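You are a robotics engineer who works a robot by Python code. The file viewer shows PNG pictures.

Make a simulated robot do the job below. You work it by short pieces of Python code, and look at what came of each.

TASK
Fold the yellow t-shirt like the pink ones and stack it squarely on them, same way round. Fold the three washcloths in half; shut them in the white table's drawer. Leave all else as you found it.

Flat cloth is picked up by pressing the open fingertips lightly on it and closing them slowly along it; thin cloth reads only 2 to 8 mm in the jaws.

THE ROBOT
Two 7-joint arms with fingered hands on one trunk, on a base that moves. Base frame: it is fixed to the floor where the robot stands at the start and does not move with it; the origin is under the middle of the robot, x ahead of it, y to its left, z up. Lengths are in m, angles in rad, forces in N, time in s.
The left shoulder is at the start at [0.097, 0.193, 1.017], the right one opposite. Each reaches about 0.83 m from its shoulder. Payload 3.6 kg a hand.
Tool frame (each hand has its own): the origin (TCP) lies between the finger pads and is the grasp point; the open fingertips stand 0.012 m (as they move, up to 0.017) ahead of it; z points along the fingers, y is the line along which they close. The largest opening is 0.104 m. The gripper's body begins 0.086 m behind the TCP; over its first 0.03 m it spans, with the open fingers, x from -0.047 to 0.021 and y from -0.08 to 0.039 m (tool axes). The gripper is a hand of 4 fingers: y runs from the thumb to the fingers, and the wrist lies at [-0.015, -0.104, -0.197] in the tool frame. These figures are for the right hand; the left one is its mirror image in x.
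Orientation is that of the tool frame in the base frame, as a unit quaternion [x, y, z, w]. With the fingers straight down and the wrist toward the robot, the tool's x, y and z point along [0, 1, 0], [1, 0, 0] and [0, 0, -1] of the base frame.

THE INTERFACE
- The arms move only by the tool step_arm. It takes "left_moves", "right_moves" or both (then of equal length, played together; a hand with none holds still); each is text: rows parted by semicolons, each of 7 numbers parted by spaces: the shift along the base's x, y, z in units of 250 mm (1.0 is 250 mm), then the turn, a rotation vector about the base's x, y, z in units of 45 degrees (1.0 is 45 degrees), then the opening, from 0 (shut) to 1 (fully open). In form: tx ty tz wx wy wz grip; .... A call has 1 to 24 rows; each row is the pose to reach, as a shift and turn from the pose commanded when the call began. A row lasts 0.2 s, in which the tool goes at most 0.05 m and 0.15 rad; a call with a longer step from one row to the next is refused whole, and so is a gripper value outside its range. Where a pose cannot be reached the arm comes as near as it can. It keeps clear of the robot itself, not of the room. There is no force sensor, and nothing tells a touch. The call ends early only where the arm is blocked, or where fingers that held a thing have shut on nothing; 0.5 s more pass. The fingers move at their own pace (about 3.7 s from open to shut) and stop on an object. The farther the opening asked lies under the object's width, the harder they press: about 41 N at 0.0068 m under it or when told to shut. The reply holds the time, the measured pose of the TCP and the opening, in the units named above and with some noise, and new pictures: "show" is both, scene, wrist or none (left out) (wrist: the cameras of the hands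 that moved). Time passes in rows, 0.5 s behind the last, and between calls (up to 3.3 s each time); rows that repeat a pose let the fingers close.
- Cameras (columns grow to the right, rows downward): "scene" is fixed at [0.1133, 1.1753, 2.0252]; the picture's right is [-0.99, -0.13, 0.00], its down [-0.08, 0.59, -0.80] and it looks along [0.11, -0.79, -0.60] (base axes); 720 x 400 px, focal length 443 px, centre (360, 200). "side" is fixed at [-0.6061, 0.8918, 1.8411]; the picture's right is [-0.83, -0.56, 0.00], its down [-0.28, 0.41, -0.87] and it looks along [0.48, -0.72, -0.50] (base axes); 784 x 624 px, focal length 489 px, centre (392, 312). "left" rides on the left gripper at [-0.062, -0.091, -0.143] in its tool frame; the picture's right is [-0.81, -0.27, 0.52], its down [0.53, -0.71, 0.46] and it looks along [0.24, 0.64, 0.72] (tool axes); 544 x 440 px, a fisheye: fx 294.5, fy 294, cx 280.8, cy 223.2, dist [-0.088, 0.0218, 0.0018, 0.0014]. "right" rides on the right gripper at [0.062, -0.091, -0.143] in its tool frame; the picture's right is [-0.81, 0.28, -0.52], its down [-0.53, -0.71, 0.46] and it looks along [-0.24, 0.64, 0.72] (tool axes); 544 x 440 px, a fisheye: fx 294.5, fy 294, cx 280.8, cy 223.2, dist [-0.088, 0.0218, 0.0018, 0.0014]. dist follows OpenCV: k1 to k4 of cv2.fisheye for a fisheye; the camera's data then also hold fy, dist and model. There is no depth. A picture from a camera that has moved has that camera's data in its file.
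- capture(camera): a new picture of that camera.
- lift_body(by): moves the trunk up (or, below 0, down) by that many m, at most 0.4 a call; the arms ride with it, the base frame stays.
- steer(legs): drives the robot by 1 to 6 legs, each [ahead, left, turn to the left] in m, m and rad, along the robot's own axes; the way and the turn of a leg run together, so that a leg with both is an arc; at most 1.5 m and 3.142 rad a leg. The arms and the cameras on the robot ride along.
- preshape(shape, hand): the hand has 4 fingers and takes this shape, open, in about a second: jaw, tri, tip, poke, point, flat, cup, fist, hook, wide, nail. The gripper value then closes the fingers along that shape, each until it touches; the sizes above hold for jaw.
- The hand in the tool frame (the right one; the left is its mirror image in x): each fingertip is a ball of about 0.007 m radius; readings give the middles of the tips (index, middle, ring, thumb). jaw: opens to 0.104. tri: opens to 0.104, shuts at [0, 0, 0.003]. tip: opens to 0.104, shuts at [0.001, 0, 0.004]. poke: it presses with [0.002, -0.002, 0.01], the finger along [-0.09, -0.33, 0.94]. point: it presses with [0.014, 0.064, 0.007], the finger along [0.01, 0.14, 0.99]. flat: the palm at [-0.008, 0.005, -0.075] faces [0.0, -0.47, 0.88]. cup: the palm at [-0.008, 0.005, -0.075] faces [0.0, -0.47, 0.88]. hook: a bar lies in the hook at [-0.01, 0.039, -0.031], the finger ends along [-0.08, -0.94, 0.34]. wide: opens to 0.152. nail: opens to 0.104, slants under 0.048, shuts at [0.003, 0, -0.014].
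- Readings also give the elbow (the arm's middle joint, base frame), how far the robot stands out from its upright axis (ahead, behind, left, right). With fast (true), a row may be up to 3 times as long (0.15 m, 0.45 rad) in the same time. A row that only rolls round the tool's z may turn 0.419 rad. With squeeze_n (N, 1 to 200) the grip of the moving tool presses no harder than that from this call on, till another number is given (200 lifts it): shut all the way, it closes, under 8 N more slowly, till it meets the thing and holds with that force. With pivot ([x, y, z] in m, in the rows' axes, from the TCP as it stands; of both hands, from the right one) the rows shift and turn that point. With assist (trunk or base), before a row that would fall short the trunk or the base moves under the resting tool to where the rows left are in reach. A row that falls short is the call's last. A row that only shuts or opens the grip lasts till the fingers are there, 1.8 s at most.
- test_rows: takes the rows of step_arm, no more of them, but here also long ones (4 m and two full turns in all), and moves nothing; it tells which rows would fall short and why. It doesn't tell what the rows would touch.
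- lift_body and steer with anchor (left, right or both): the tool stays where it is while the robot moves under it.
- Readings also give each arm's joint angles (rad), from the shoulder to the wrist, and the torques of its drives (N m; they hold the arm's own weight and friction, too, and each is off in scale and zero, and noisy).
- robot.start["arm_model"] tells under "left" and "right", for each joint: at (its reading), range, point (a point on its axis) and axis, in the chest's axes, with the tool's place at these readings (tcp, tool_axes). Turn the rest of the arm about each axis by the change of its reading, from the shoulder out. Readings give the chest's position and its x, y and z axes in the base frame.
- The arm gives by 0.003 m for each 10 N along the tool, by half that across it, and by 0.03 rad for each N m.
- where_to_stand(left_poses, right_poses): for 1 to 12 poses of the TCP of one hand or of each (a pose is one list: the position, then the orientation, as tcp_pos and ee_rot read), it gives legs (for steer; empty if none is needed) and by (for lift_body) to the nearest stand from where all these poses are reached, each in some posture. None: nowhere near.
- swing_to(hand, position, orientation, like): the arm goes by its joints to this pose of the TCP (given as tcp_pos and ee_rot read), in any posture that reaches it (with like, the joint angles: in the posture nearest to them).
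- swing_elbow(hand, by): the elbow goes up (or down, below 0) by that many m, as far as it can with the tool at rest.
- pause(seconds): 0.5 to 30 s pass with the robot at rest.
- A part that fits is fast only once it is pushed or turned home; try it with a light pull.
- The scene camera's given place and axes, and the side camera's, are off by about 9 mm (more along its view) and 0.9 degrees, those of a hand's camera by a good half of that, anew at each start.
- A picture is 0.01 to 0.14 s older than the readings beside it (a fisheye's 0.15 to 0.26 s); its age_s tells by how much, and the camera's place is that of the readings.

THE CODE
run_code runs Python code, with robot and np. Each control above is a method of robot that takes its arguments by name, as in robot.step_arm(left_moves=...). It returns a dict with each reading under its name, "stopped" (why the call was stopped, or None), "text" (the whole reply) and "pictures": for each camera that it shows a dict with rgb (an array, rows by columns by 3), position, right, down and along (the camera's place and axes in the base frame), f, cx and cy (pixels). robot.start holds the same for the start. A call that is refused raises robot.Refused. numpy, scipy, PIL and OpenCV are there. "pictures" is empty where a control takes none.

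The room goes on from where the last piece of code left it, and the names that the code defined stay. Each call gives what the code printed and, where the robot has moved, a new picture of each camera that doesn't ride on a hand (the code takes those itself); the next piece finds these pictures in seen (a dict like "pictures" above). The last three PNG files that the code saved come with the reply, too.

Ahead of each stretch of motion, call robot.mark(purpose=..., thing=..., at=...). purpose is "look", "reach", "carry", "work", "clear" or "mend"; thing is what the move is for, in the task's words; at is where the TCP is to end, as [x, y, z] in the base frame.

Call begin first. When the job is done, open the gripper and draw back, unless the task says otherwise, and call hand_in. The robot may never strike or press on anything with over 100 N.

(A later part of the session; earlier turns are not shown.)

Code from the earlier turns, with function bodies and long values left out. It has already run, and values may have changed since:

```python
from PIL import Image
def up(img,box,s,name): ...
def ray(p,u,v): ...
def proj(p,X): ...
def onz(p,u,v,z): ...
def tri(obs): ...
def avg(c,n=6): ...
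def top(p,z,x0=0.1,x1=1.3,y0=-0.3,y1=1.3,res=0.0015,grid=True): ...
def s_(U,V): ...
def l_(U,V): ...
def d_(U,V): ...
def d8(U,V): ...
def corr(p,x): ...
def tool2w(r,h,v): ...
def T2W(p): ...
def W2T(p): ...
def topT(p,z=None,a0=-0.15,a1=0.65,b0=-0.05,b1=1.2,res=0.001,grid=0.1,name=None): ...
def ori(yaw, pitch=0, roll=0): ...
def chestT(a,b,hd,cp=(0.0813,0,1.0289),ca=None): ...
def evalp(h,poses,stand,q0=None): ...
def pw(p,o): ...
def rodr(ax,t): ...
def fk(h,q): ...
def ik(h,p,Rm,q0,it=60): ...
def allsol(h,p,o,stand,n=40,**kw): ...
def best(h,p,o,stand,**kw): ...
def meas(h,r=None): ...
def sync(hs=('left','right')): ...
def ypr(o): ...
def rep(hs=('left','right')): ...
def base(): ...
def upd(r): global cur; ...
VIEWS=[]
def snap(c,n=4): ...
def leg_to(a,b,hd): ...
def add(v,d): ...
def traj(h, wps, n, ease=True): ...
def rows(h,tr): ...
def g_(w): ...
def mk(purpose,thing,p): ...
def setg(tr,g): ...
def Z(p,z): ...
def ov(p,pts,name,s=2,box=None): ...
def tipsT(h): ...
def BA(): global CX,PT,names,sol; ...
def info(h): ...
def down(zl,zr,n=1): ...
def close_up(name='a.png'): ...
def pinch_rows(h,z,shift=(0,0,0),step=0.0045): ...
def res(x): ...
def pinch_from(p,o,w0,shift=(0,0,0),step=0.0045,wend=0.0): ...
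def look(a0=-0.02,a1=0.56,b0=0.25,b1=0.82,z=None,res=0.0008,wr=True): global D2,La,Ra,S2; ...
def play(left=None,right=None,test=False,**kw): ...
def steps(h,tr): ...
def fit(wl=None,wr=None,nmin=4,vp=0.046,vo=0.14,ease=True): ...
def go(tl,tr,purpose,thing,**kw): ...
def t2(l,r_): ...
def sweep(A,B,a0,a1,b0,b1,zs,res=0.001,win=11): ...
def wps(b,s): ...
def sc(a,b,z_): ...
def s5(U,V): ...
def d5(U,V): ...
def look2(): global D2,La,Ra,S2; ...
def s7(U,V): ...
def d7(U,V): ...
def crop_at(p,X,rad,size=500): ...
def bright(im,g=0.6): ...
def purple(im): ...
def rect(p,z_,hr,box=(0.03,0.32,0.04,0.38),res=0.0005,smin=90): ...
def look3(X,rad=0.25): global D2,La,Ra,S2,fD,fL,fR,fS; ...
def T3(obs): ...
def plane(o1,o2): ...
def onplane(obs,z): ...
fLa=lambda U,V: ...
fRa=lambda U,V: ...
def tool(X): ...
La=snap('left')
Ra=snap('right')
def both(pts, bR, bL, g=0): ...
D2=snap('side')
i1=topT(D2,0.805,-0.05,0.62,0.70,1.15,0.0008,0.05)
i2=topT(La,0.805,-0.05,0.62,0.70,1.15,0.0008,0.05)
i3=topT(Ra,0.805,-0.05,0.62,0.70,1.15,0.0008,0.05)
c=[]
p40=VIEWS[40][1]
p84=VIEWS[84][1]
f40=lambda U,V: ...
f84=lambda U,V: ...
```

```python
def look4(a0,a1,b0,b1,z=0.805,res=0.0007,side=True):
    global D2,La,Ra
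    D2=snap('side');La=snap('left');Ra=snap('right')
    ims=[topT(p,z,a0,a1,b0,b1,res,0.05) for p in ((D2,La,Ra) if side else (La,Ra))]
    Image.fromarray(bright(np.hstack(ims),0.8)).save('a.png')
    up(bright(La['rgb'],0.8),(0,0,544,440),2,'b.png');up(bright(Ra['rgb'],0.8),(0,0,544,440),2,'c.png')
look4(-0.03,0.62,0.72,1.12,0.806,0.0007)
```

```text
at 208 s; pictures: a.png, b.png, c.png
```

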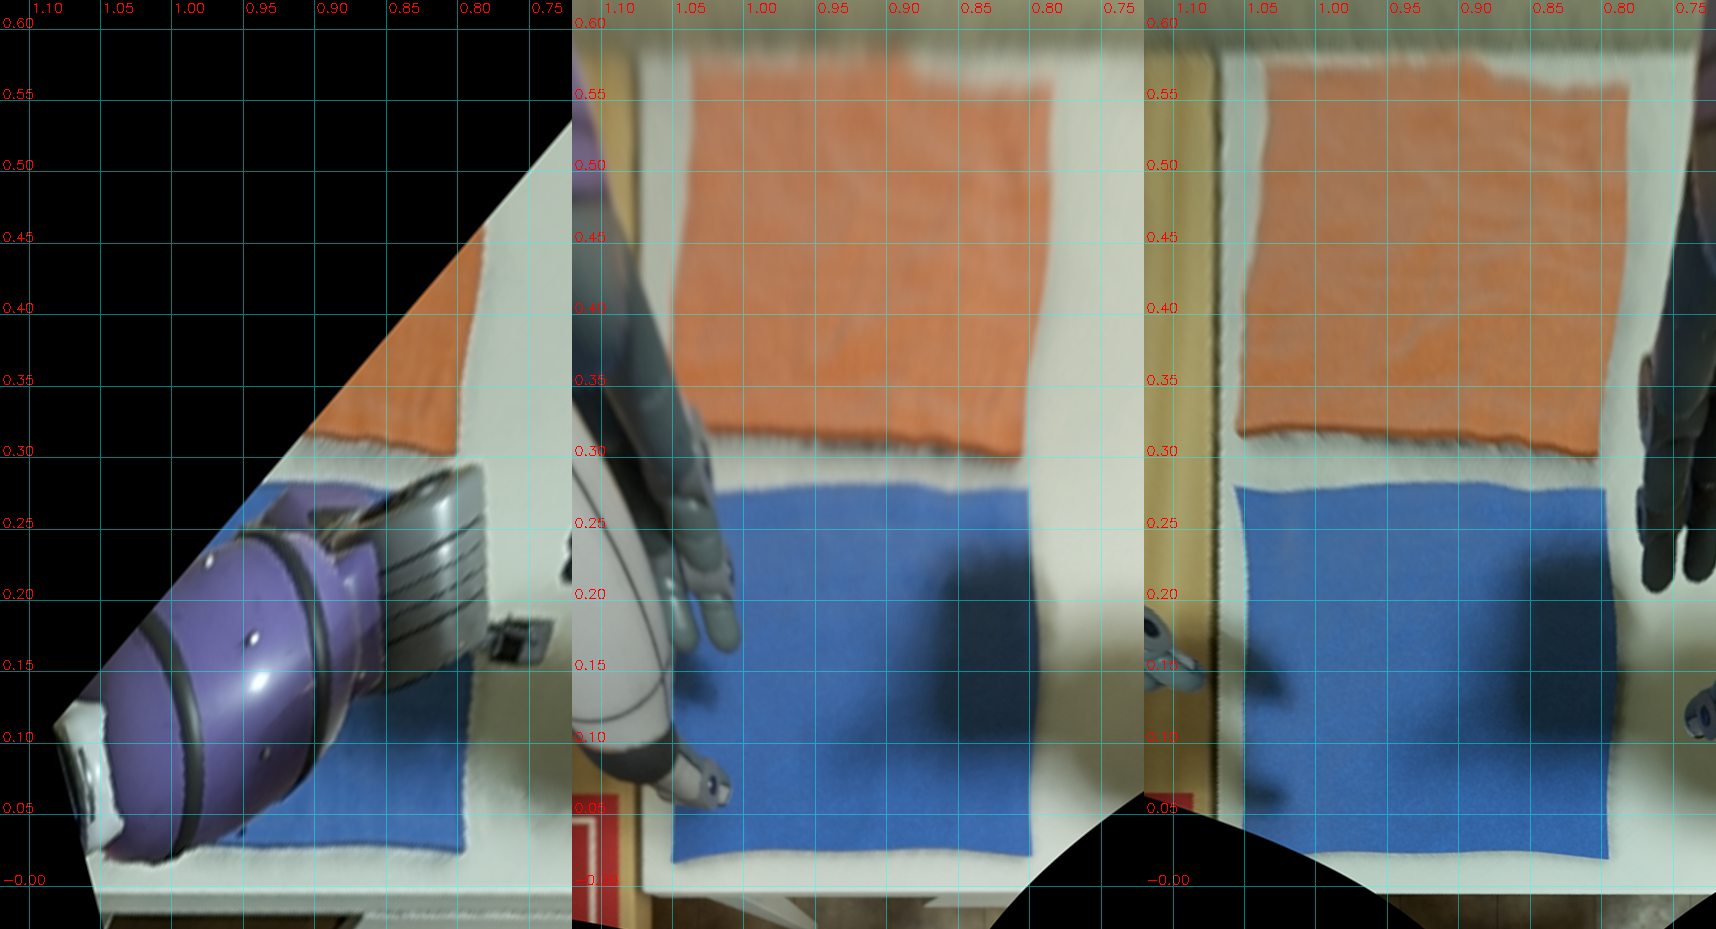

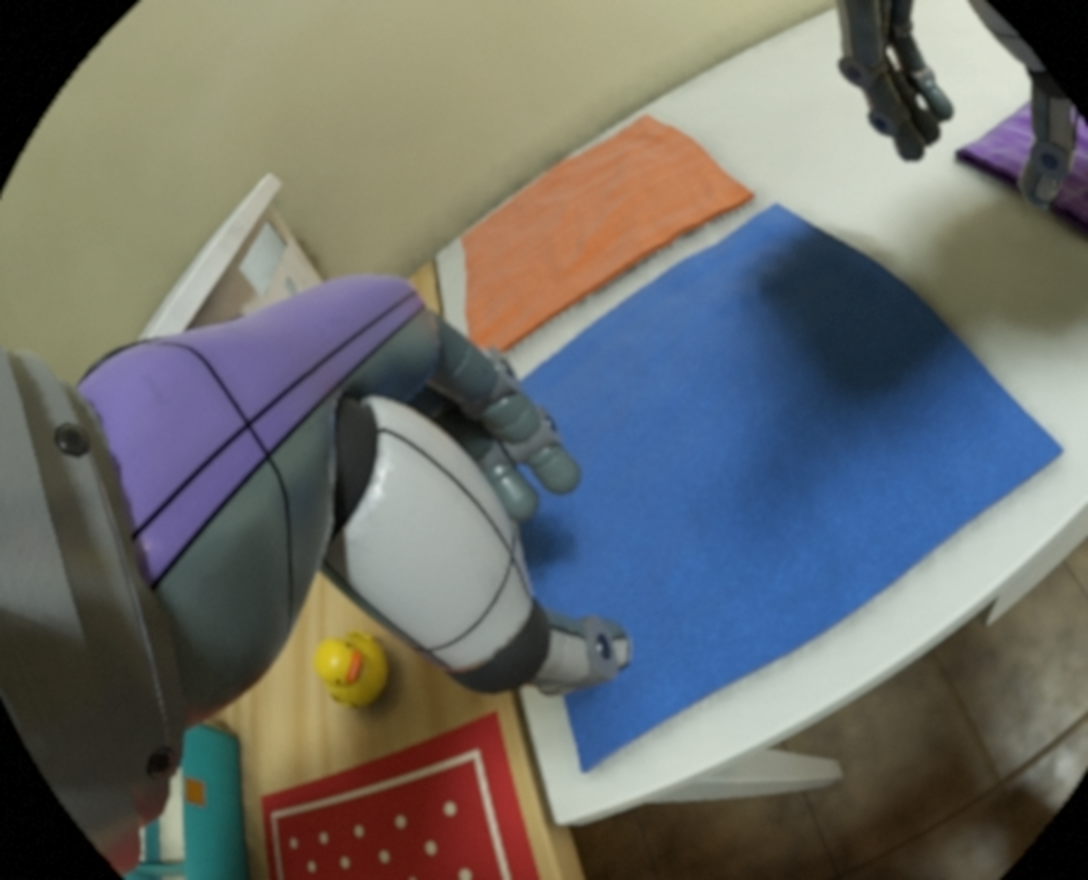

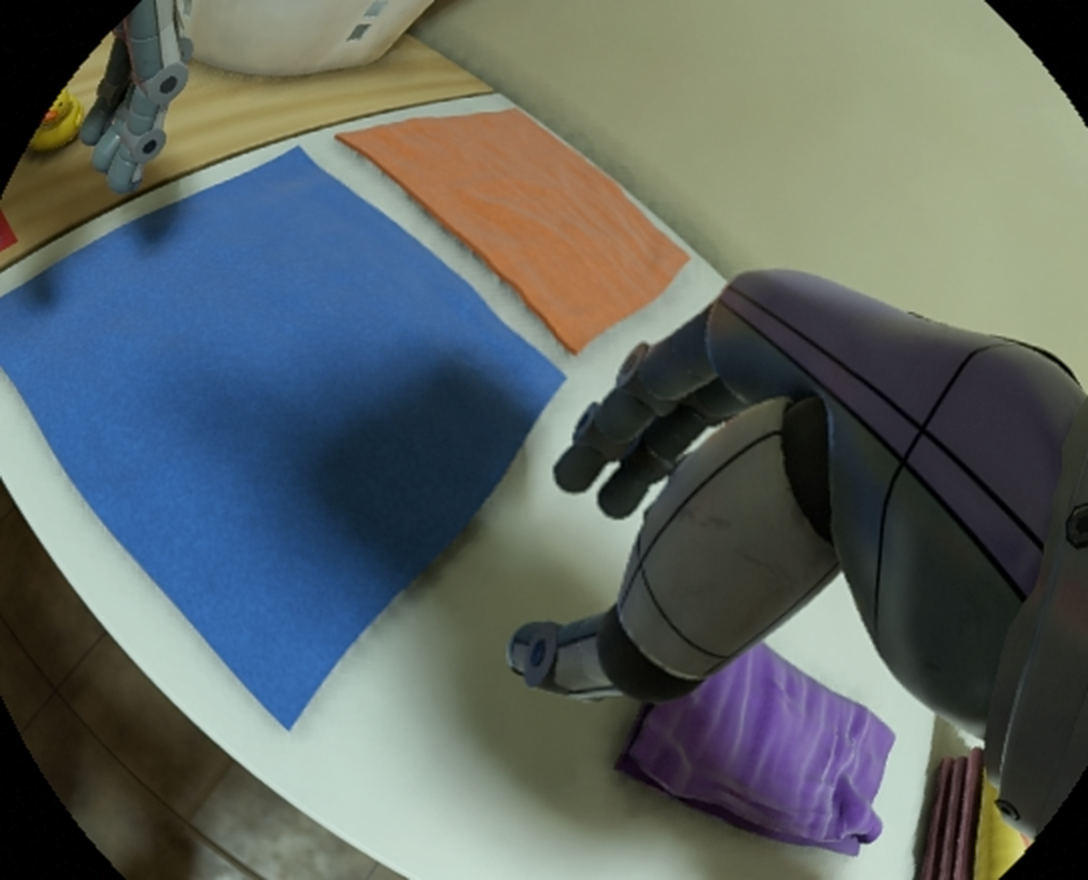

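```python
oR=ori(3,0);oL_=ori(-3,0);W0=0.048
PR=np.array([0.243,0.831,0.8105]);PL=np.array([0.243,1.019,0.8105])
wr=[(0.65,Z(PR-[0.008,0,0],0.85),oR,g_(W0)),(1,PR,oR,g_(W0))]
wl=[(0.65,Z(PL-[0.008,0,0],0.85),oL_,g_(W0)),(1,PL,oL_,g_(W0))]
tl,tr=fit(wl,wr,nmin=11)
tl+=pinch_from(PL,oL_,W0,(-0.021,0,0)); tr+=pinch_from(PR,oR,W0,(-0.021,0,0)); print(len(tl))
r=go(tl,tr,'reach','blue washcloth',squeeze_n=10)
look4(-0.03,0.42,0.72,1.12,0.806,0.0007)
```

```text
22
t 213.3 stopped None
left [0.2222 1.0189 0.8115] ypr [-3.  -0.  -0.2] err [ 0.2 -0.1  1. ] w 0.0134 el [-0.14  1.17  1.  ] q [ 2.15  0.62 -1.48  1.34  1.16 -1.05  0.61]
right [0.2228 0.8315 0.8129] ypr [3.2 0.2 0.1] err [0.8 0.5 2.4] w 0.0129 el [-0.02  0.56  0.99] q [ 2.13  0.35 -1.44  1.39  0.88 -1.36  1.15]
at 214 s; pictures: scene, side, a.png, b.png, c.png
```

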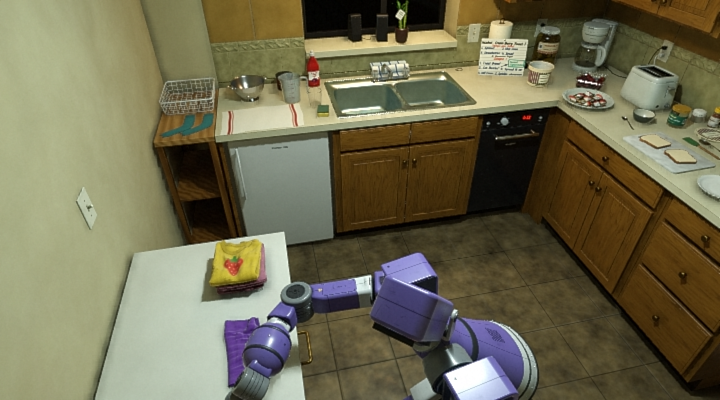

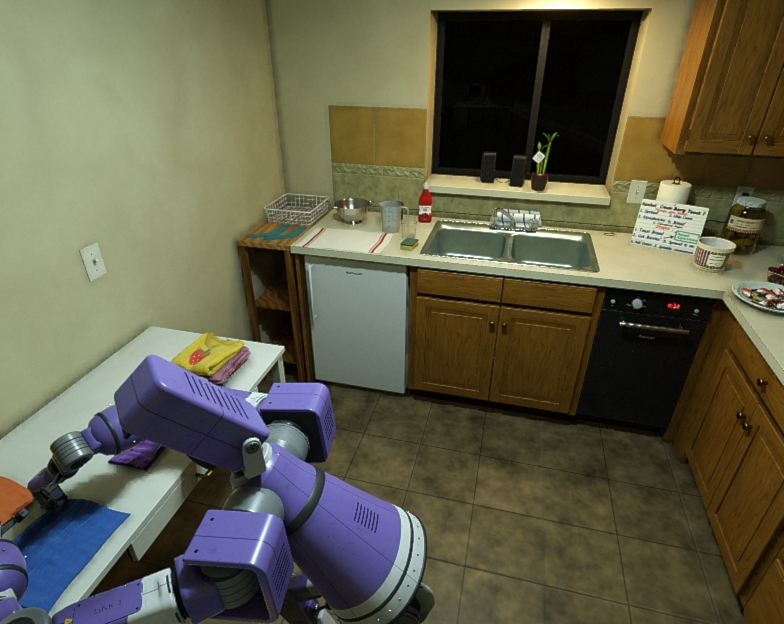

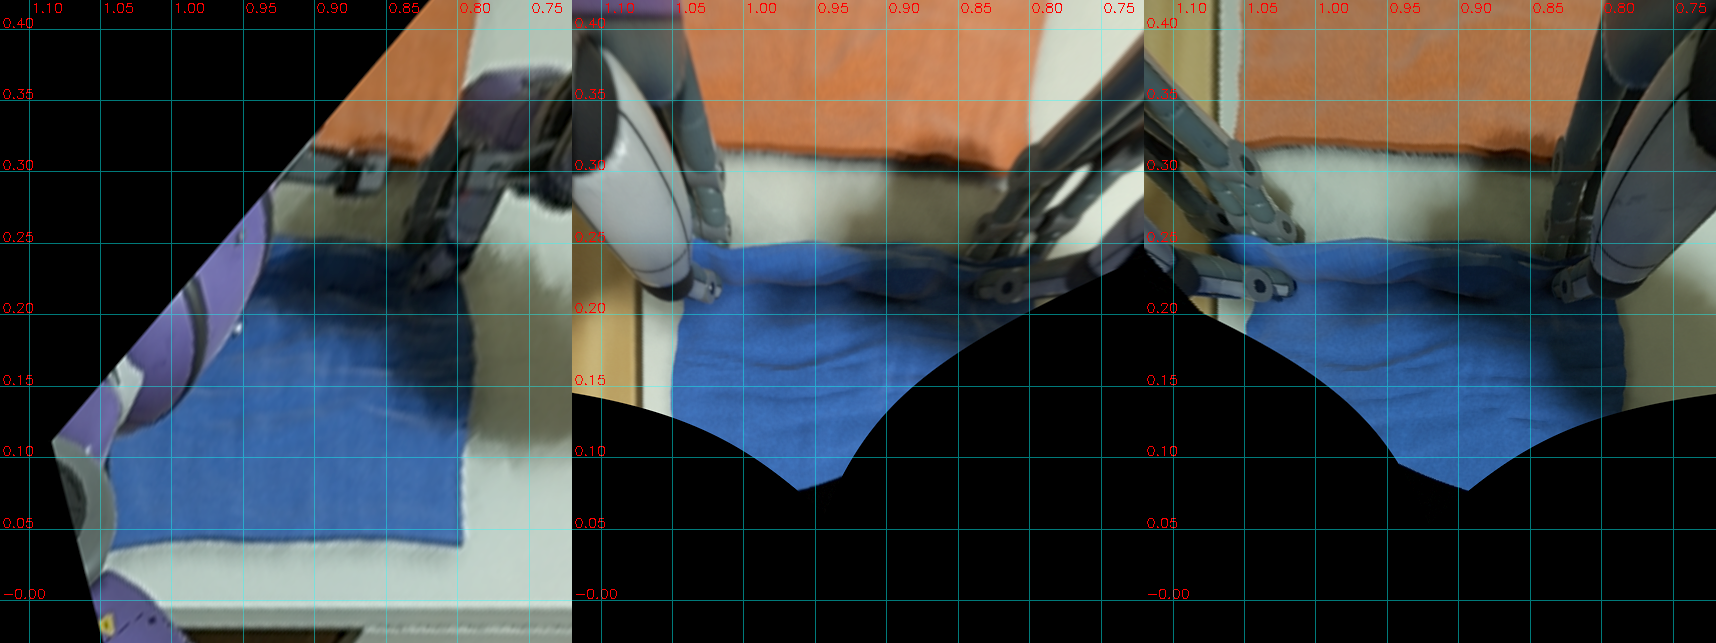

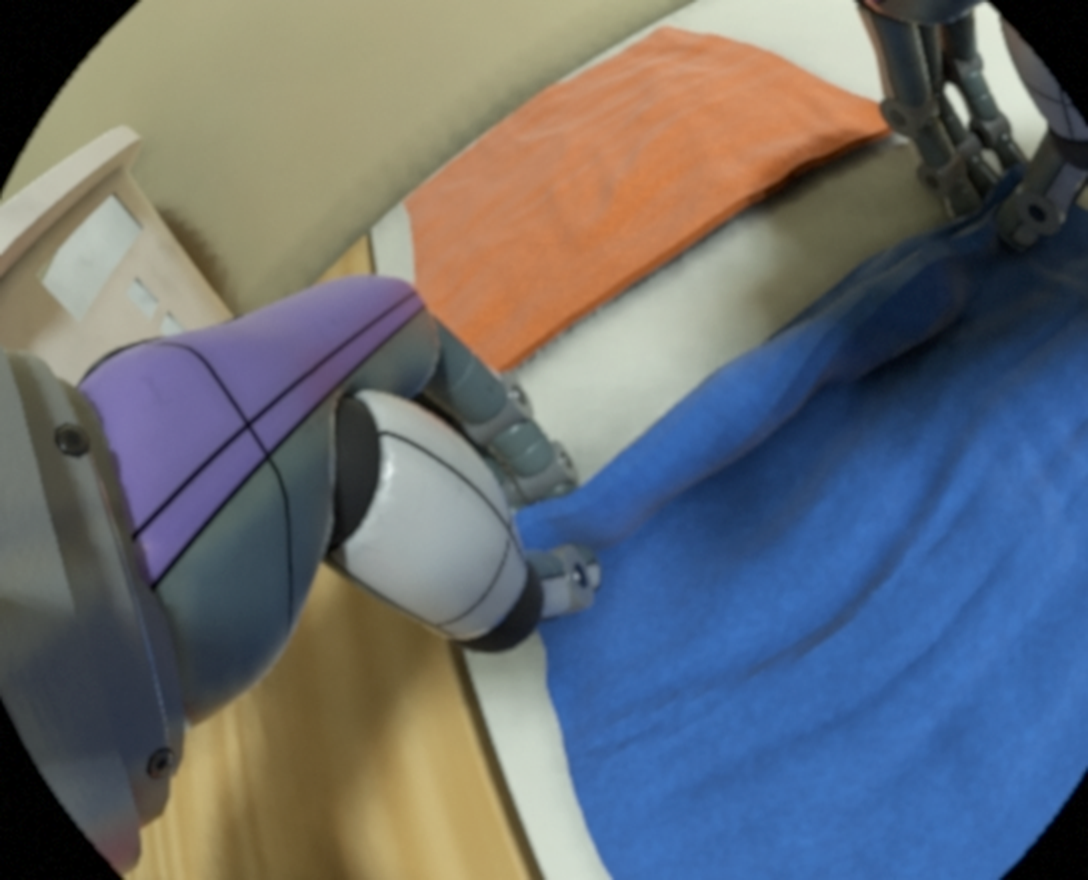

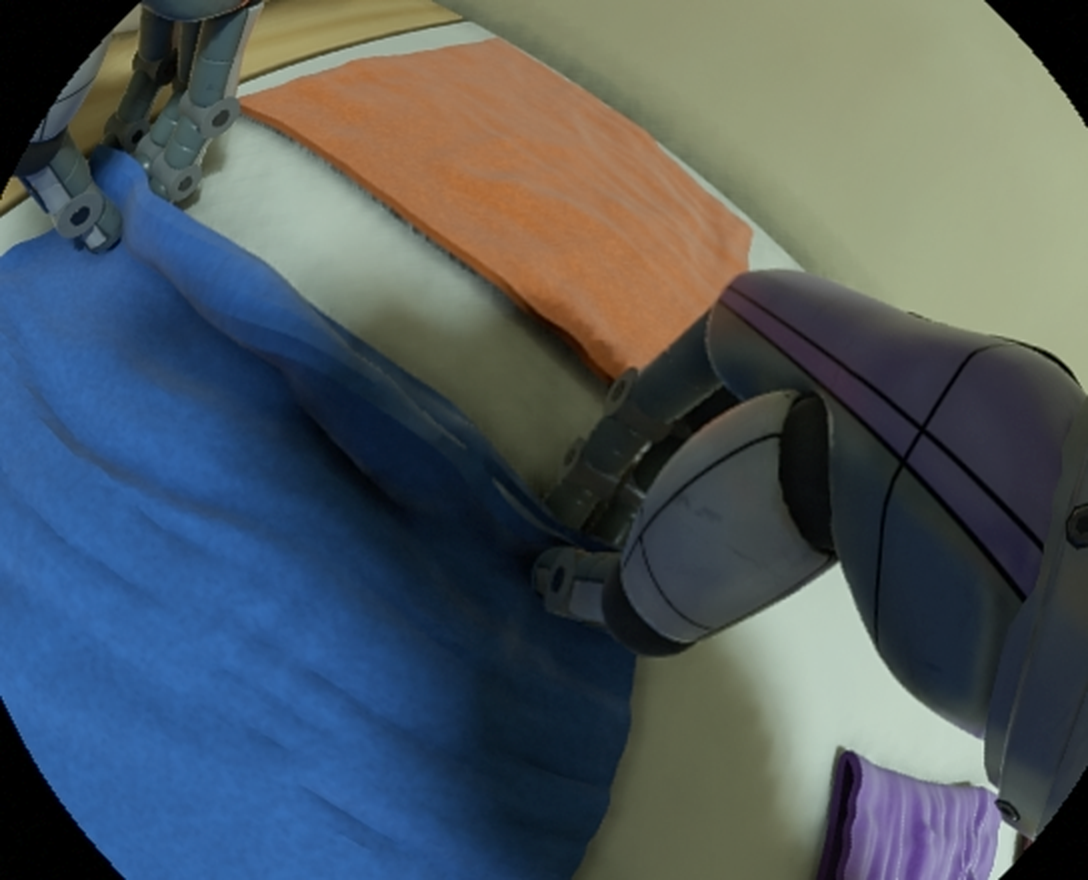

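```python
wl,wr=both([(0.25,0.207,0.845,3,4),(0.55,0.16,0.864,3,14),(0.8,0.118,0.852,3,24),(1,0.098,0.83,3,30)],0.831,1.019)
tl,tr=fit(wl,wr,nmin=12)
r=go(tl,tr,'work','blue washcloth',squeeze_n=10)
look4(-0.03,0.32,0.72,1.12,0.808,0.0007)
```

```text
t 217.2 stopped None
left [0.0978 1.0191 0.83  ] ypr [-3.1 30.   0.1] err [-0.2  0.1  0. ] w 0.0124 el [-0.27  1.27  0.97] q [ 1.9   1.14 -1.45  2.26  0.25 -0.96  1.33]
right [0.0974 0.8313 0.8301] ypr [ 3.2 30.1  0. ] err [-0.6  0.3  0.1] w 0.0092 el [-0.03  0.52  0.97] q [ 2.09  0.46 -1.68  2.2   0.23 -1.78  1.74]
at 217 s; pictures: scene, side, a.png, b.png, c.png
```

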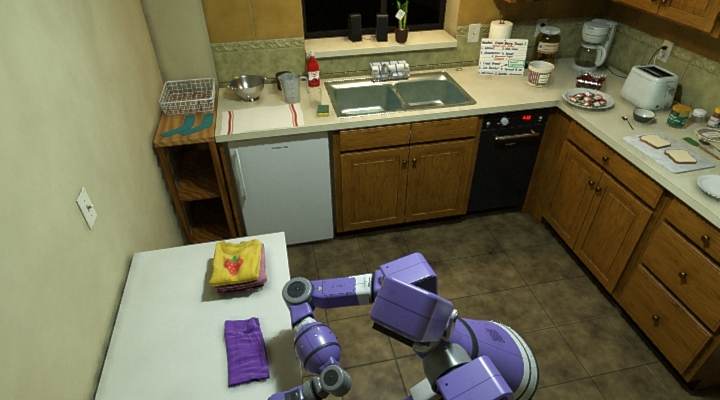

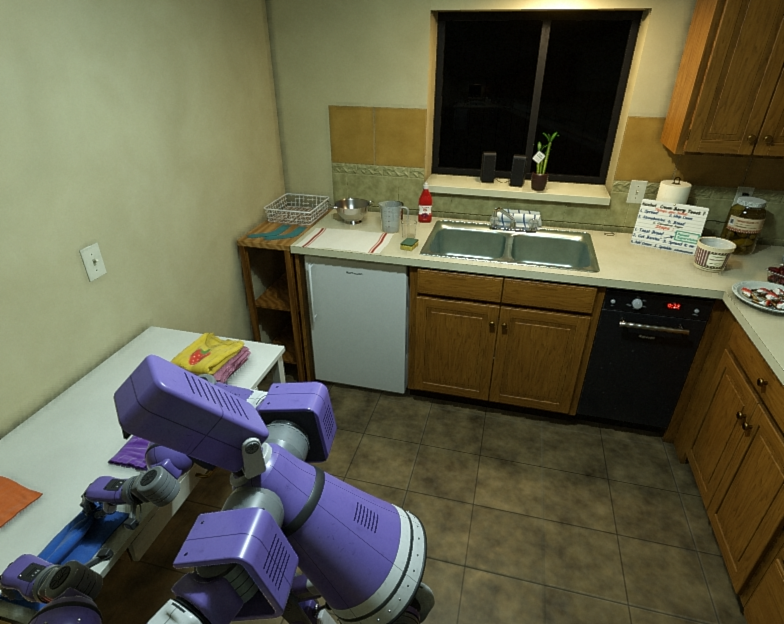

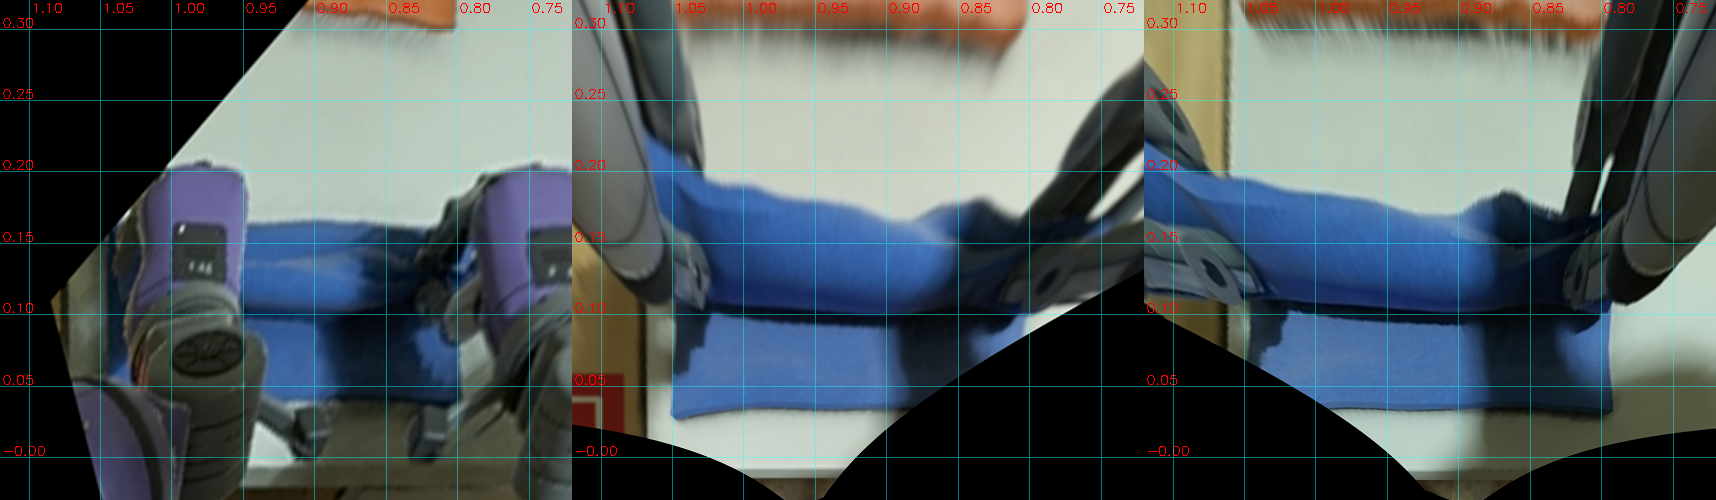

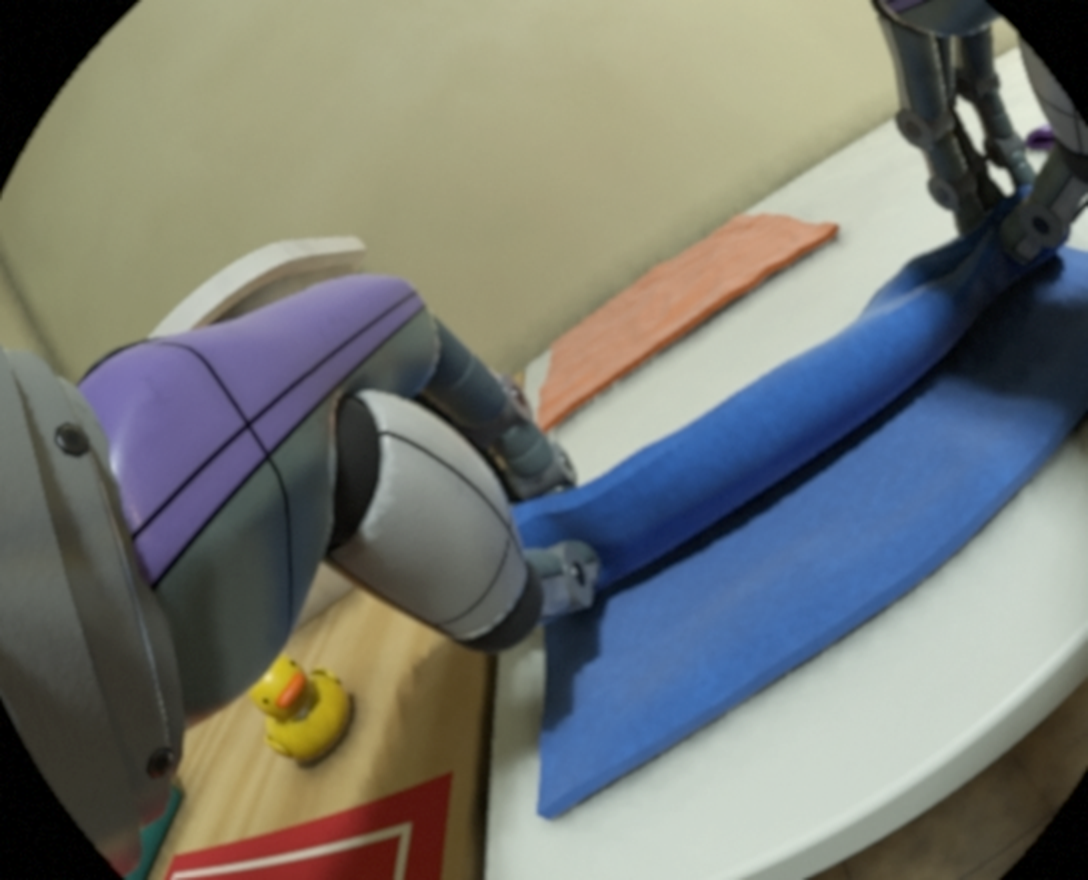

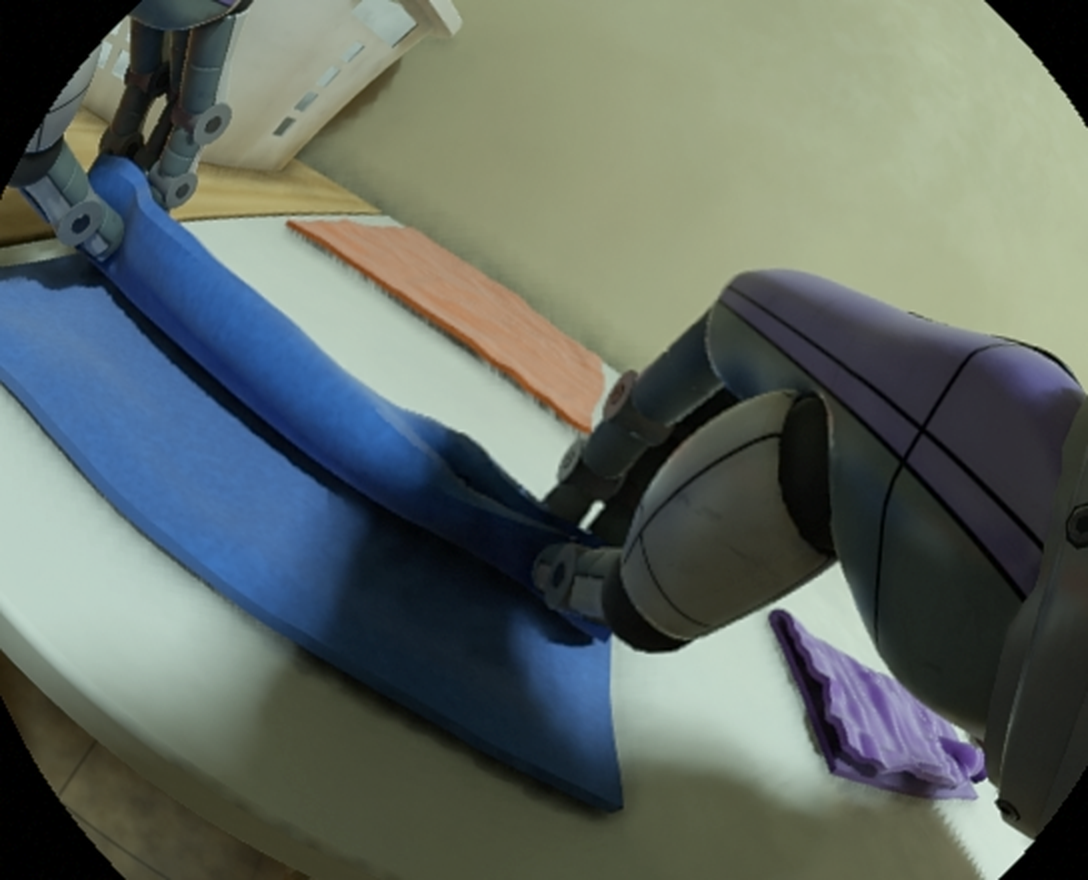

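```python
def stroke(a0,a1,bR,bL,zs=0.831,w=0.042,up_=(0.03,0.885),yaw=3):
    pts=[(0.2,a0+0.004,zs+0.001,yaw,16),(0.38,a0-0.004,zs,yaw,-8),(0.5,a0-0.025,zs,yaw,-15),(0.8,a1,zs,yaw,-15),(1,a1+up_[0],up_[1],yaw,-8)]
    return both(pts,bR,bL,g_(w))
wl,wr=stroke(0.098,-0.005,0.831,1.019,up_=(0.005,0.875))
tl,tr=fit(wl,wr,nmin=20,ease=False)
r=go(tl,tr,'work','blue washcloth')
look4(-0.03,0.32,0.72,1.12,0.810,0.0007)
```

```text
t 221.7 stopped None
left [-0.0012  1.019   0.8745] ypr [-3.2 -8.  -0.1] err [-1.2  0.  -0.5] w 0.0422 el [-0.25  1.26  1.03] q [ 2.31  1.09 -1.42  2.21  1.34 -1.43  0.94]
right [-0.0007  0.8315  0.875 ] ypr [ 3.  -8.1  0.1] err [-0.7  0.5  0. ] w 0.0403 el [-0.03  0.53  1.06] q [ 2.35  0.44 -1.46  2.13  1.26 -1.74  1.72]
at 222 s; pictures: scene, side, a.png, b.png, c.png
```

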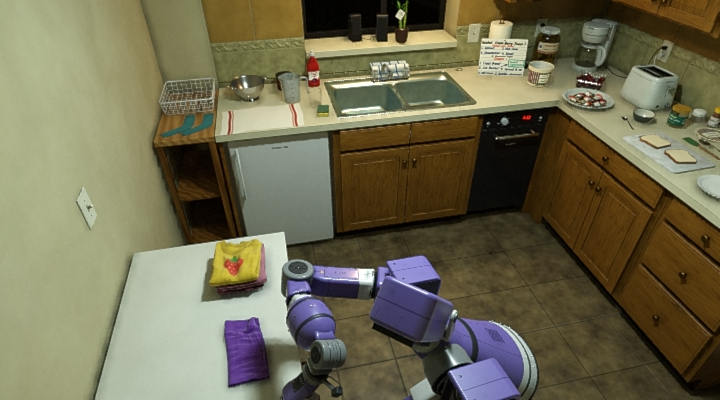

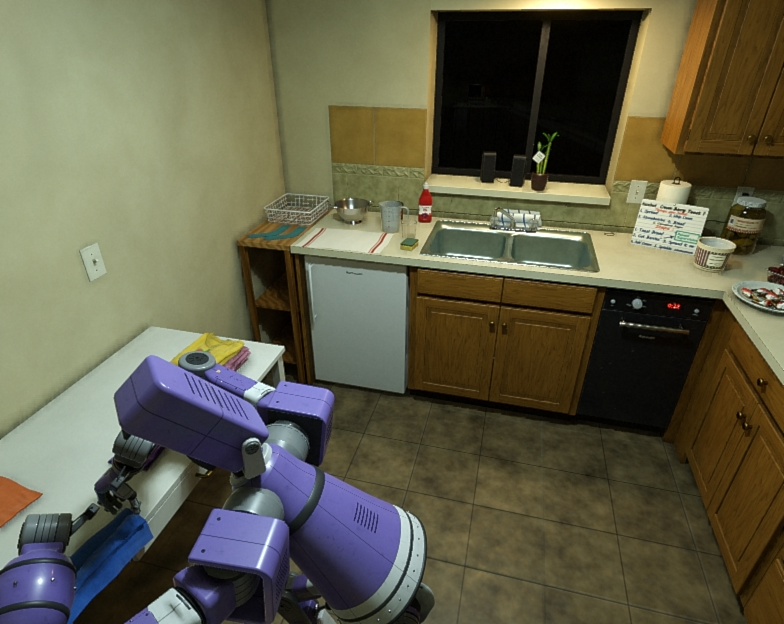

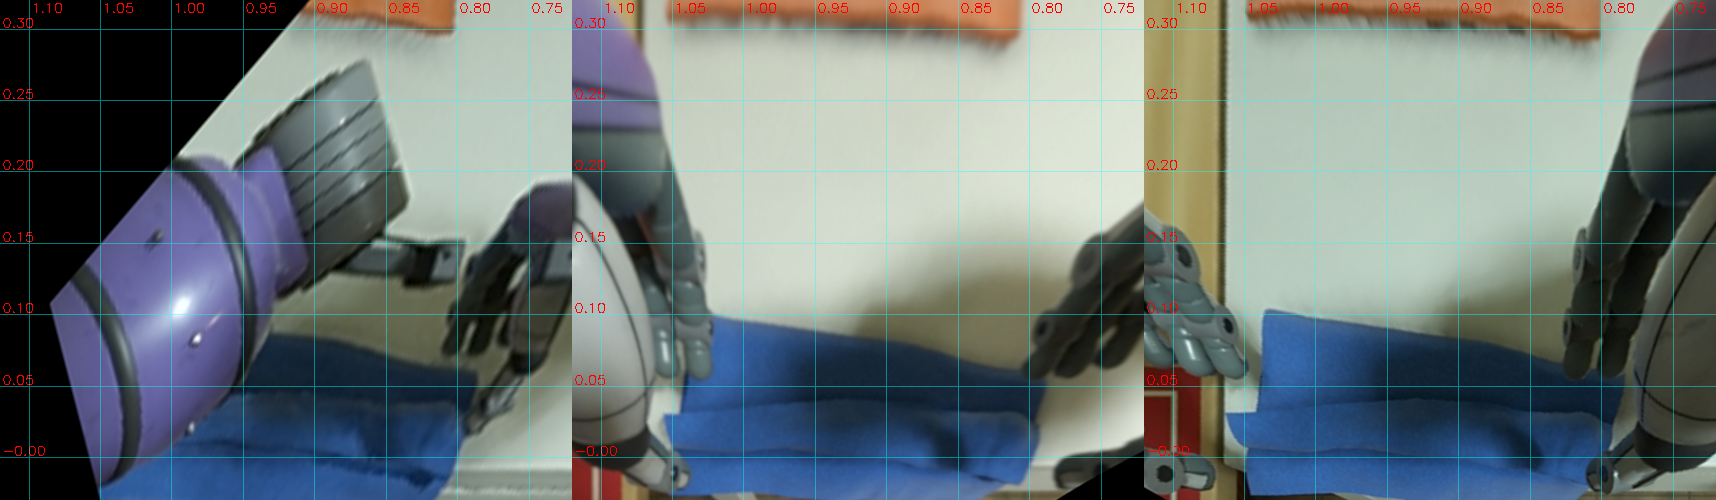

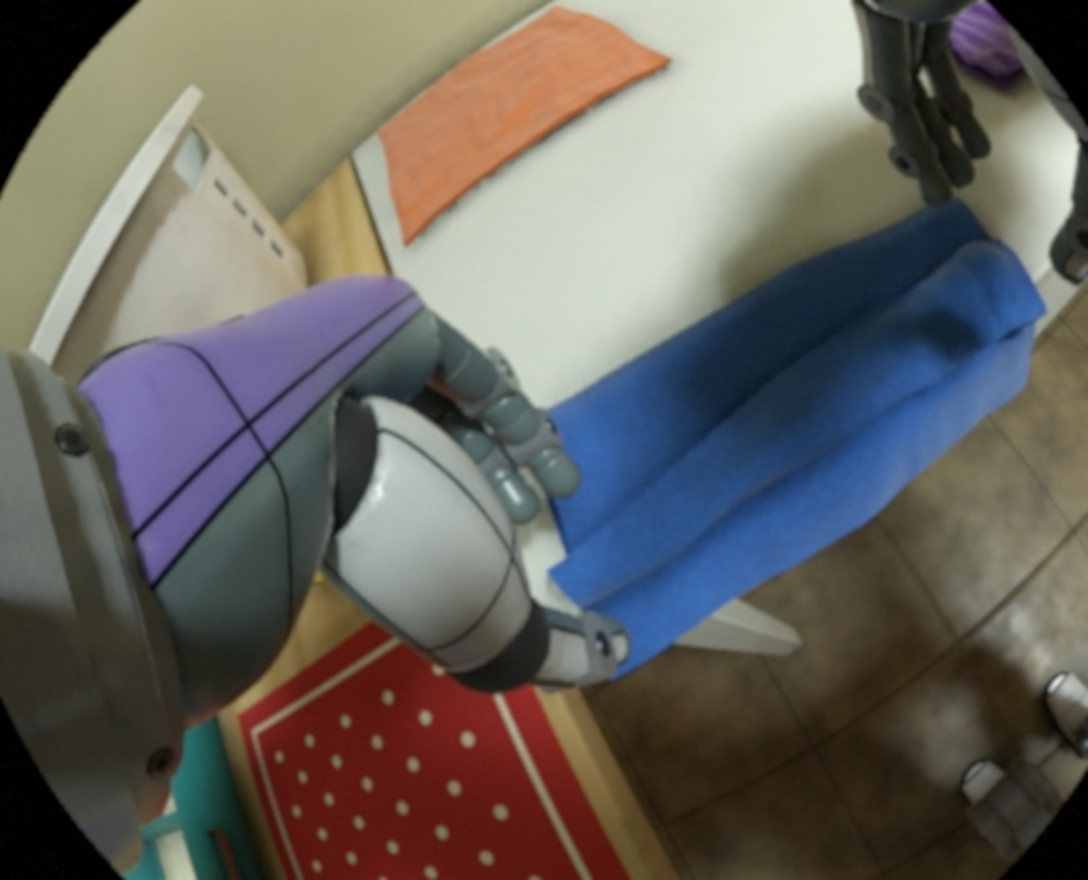

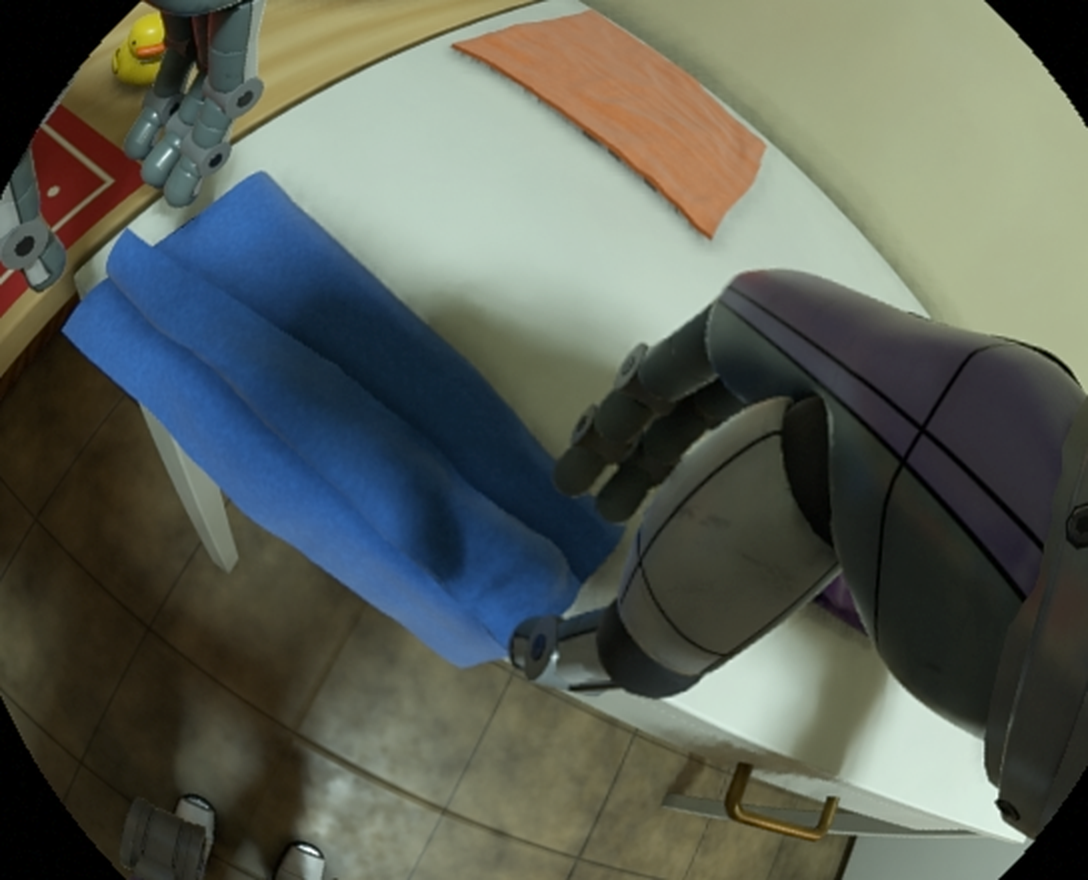

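```python
ims=[]
for z in (0.81,0.822):
    ims.append(np.hstack([topT(p,z,-0.06,0.13,0.76,1.08,0.0004,0.02) for p in (La,Ra)]))
Image.fromarray(bright(np.vstack(ims),0.55)).save('a.png')
print(W2T(La['position']),W2T(Ra['position']))
up(bright(Ra['rgb'],0.55),(130,150,330,350),5,'c.png')
up(bright(La['rgb'],0.55),(344,80,544,280),5,'b.png')
```

```text
[-0.0715  0.9689  1.0256] [-0.0688  0.8868  1.0251]
at 222 s; pictures: a.png, c.png, b.png
```

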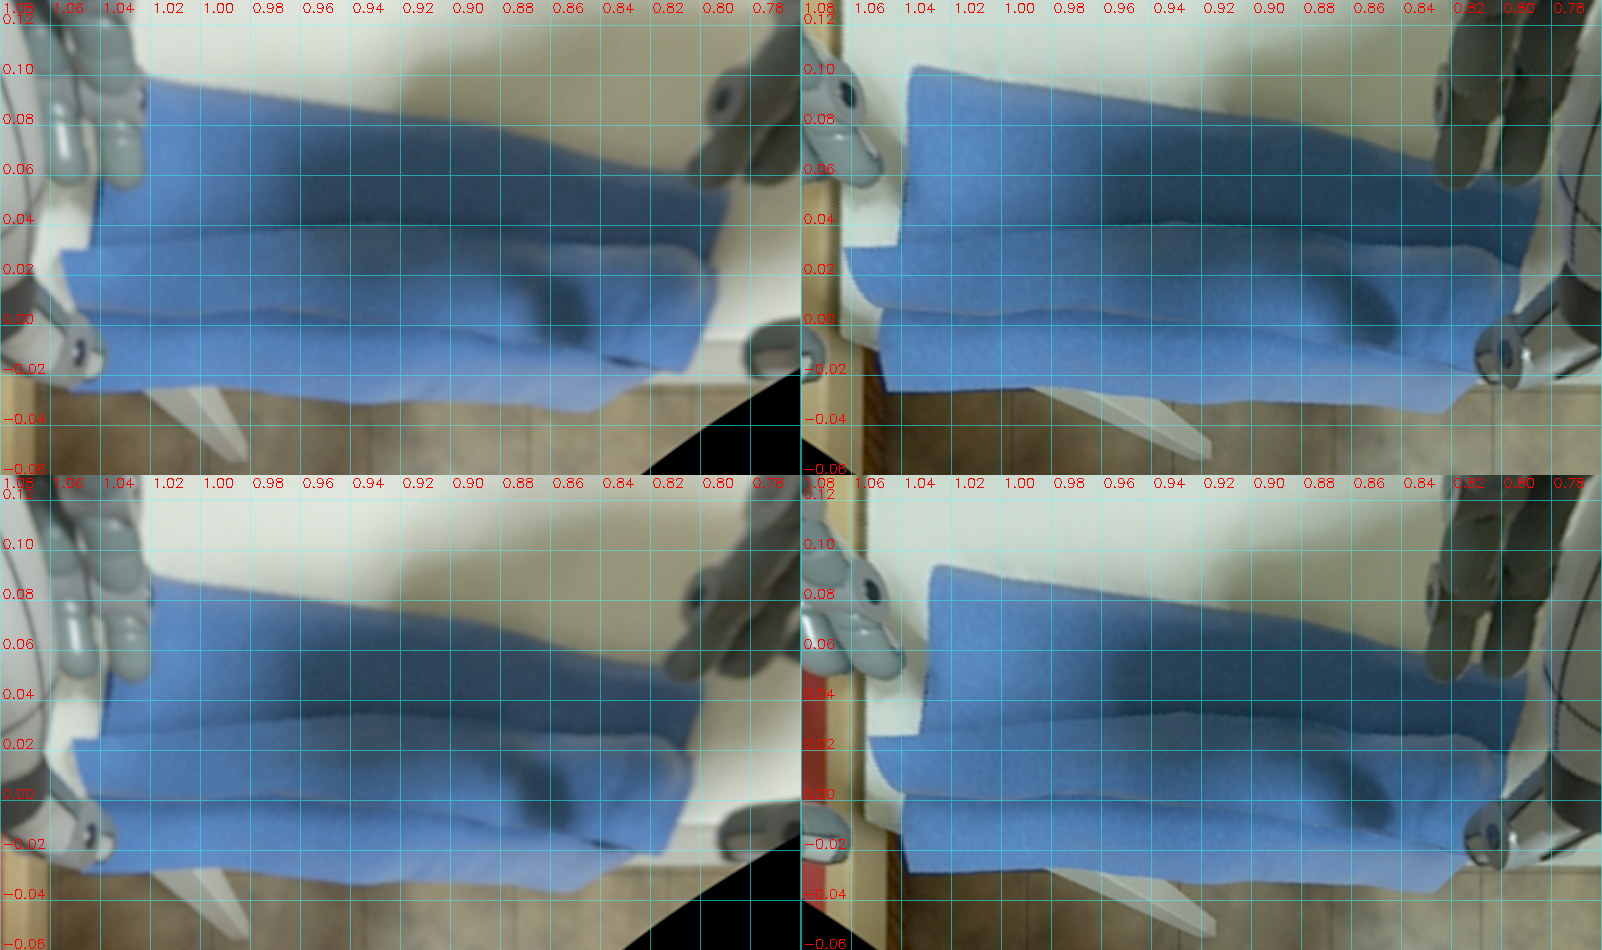

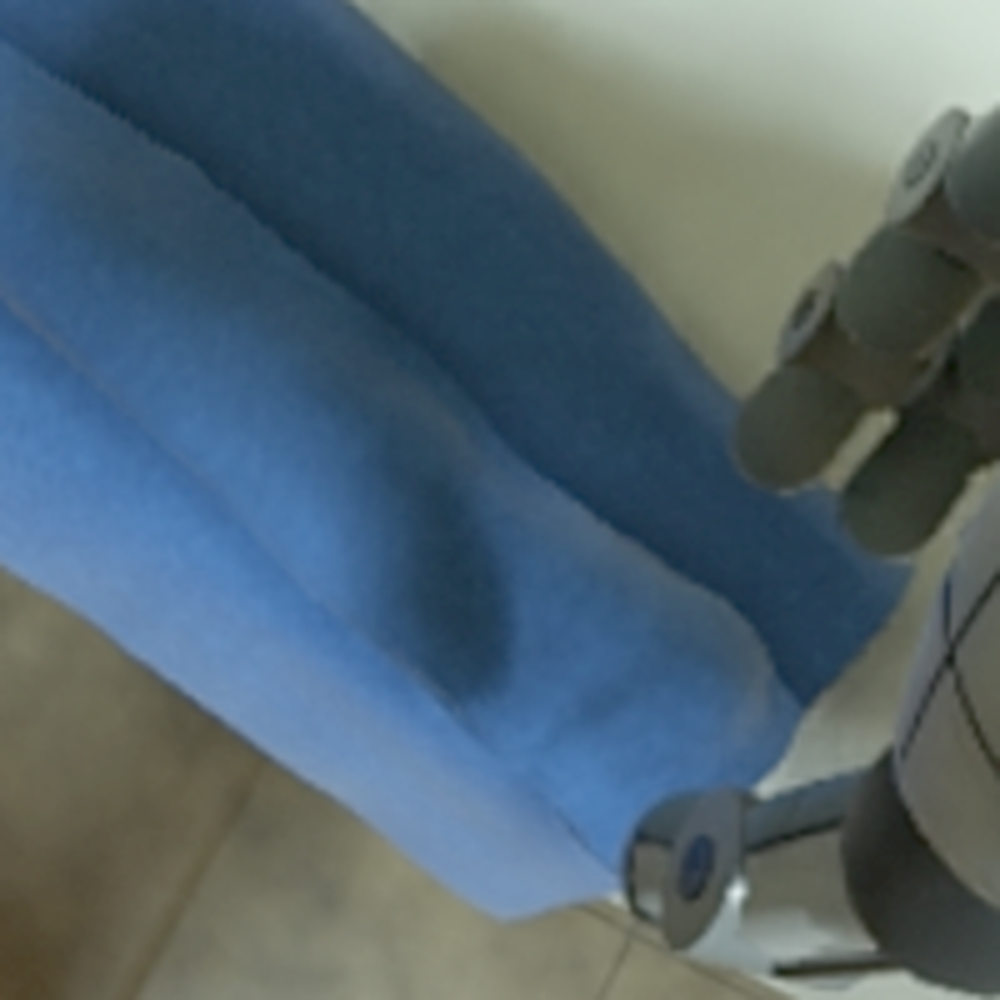

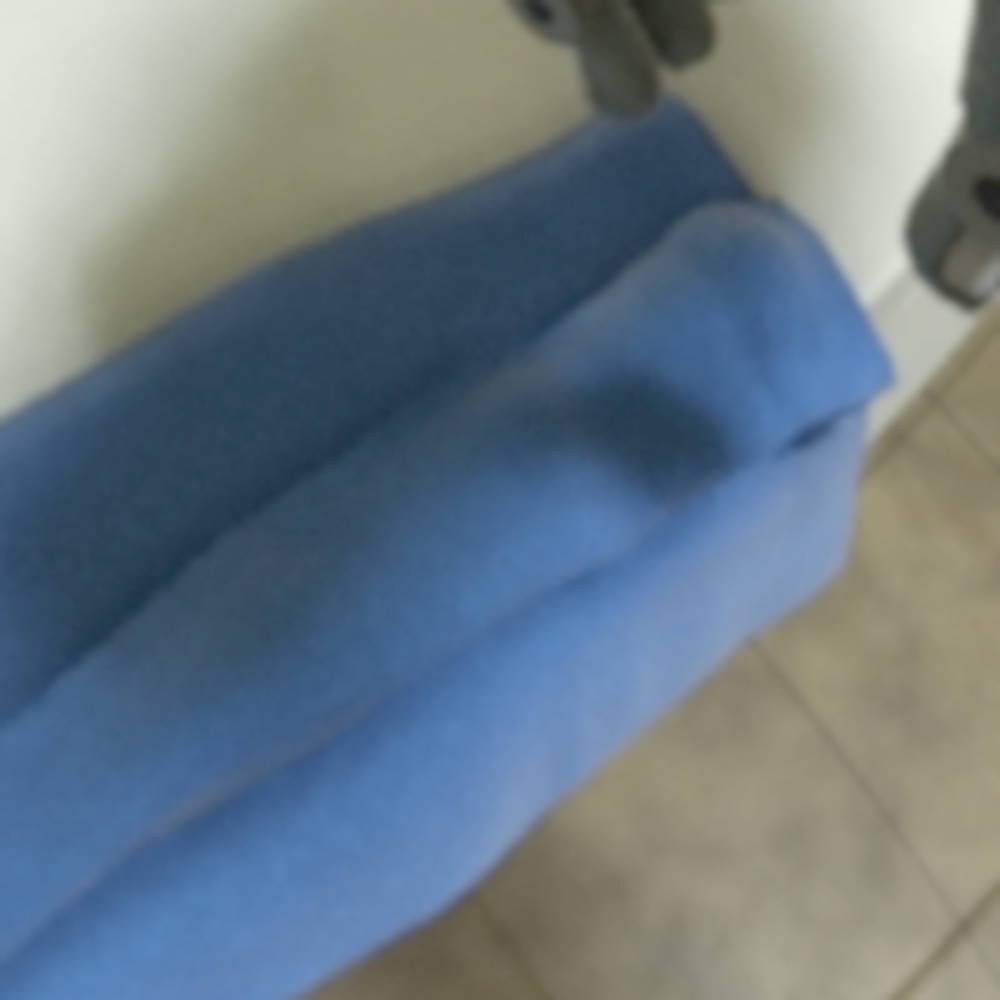

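```python
oR=ori(-6,-5,6);oL_=ori(-14,-5,-6);WR=0.032;WL=0.040
PR=np.array([0.057,0.851,0.8125]);PL=np.array([0.078,1.008,0.8125])
SD=(*base()[0],base()[1]); print(best('right',PR,oR,SD),best('left',PL,oL_,SD))
wr=[(0.55,Z(PR+[0.002,0,0],0.86),oR,g_(WR)),(1,PR,oR,g_(WR))]
wl=[(0.55,Z(PL,0.86),oL_,g_(WL)),(1,PL,oL_,g_(WL))]
tl,tr=fit(wl,wr,nmin=9)
def pinch_n(p,o,w0,shift,n=7):
    ws=np.linspace(w0,0.012,n)
    out=[(np.array(p)+np.array(shift)*(w0-x)/w0,o,g_(x)) for x in ws]
    return out+[(np.array(p)+np.array(shift),o,0.0)]*2
tl+=pinch_n(PL,oL_,WL,(-0.008,0.002,-0.001)); tr+=pinch_n(PR,oR,WR,(-0.004,0,-0.001)); print(len(tl))
r=go(tl,tr,'mend','blue washcloth',squeeze_n=10)
look4(-0.06,0.22,0.72,1.12,0.808,0.0007)
```

```text
(0.49, array([ 2.47,  0.38, -1.85,  1.98,  1.15, -1.39,  1.96]), array([-0.03,  0.54,  1.08])) (0.62, array([ 2.31,  0.98, -1.7 ,  1.89,  1.38, -0.99,  0.63]), array([-0.23,  1.24,  1.03]))
18
t 225.8 stopped None
left [0.07   1.009  0.8134] ypr [-14.1  -4.8  -6. ] err [-0.  -1.   1.9] w 0.0158 el [-0.23  1.25  1.  ] q [ 2.13  1.   -1.45  1.94  1.31 -1.11  0.63]
right [0.0533 0.8515 0.8142] ypr [-6.  -4.8  6.2] err [0.3 0.5 2.7] w 0.0151 el [-0.02  0.54  1.01] q [ 2.2   0.42 -1.54  2.    1.   -1.64  1.84]
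at 226 s; pictures: scene, side, a.png, b.png, c.png
```

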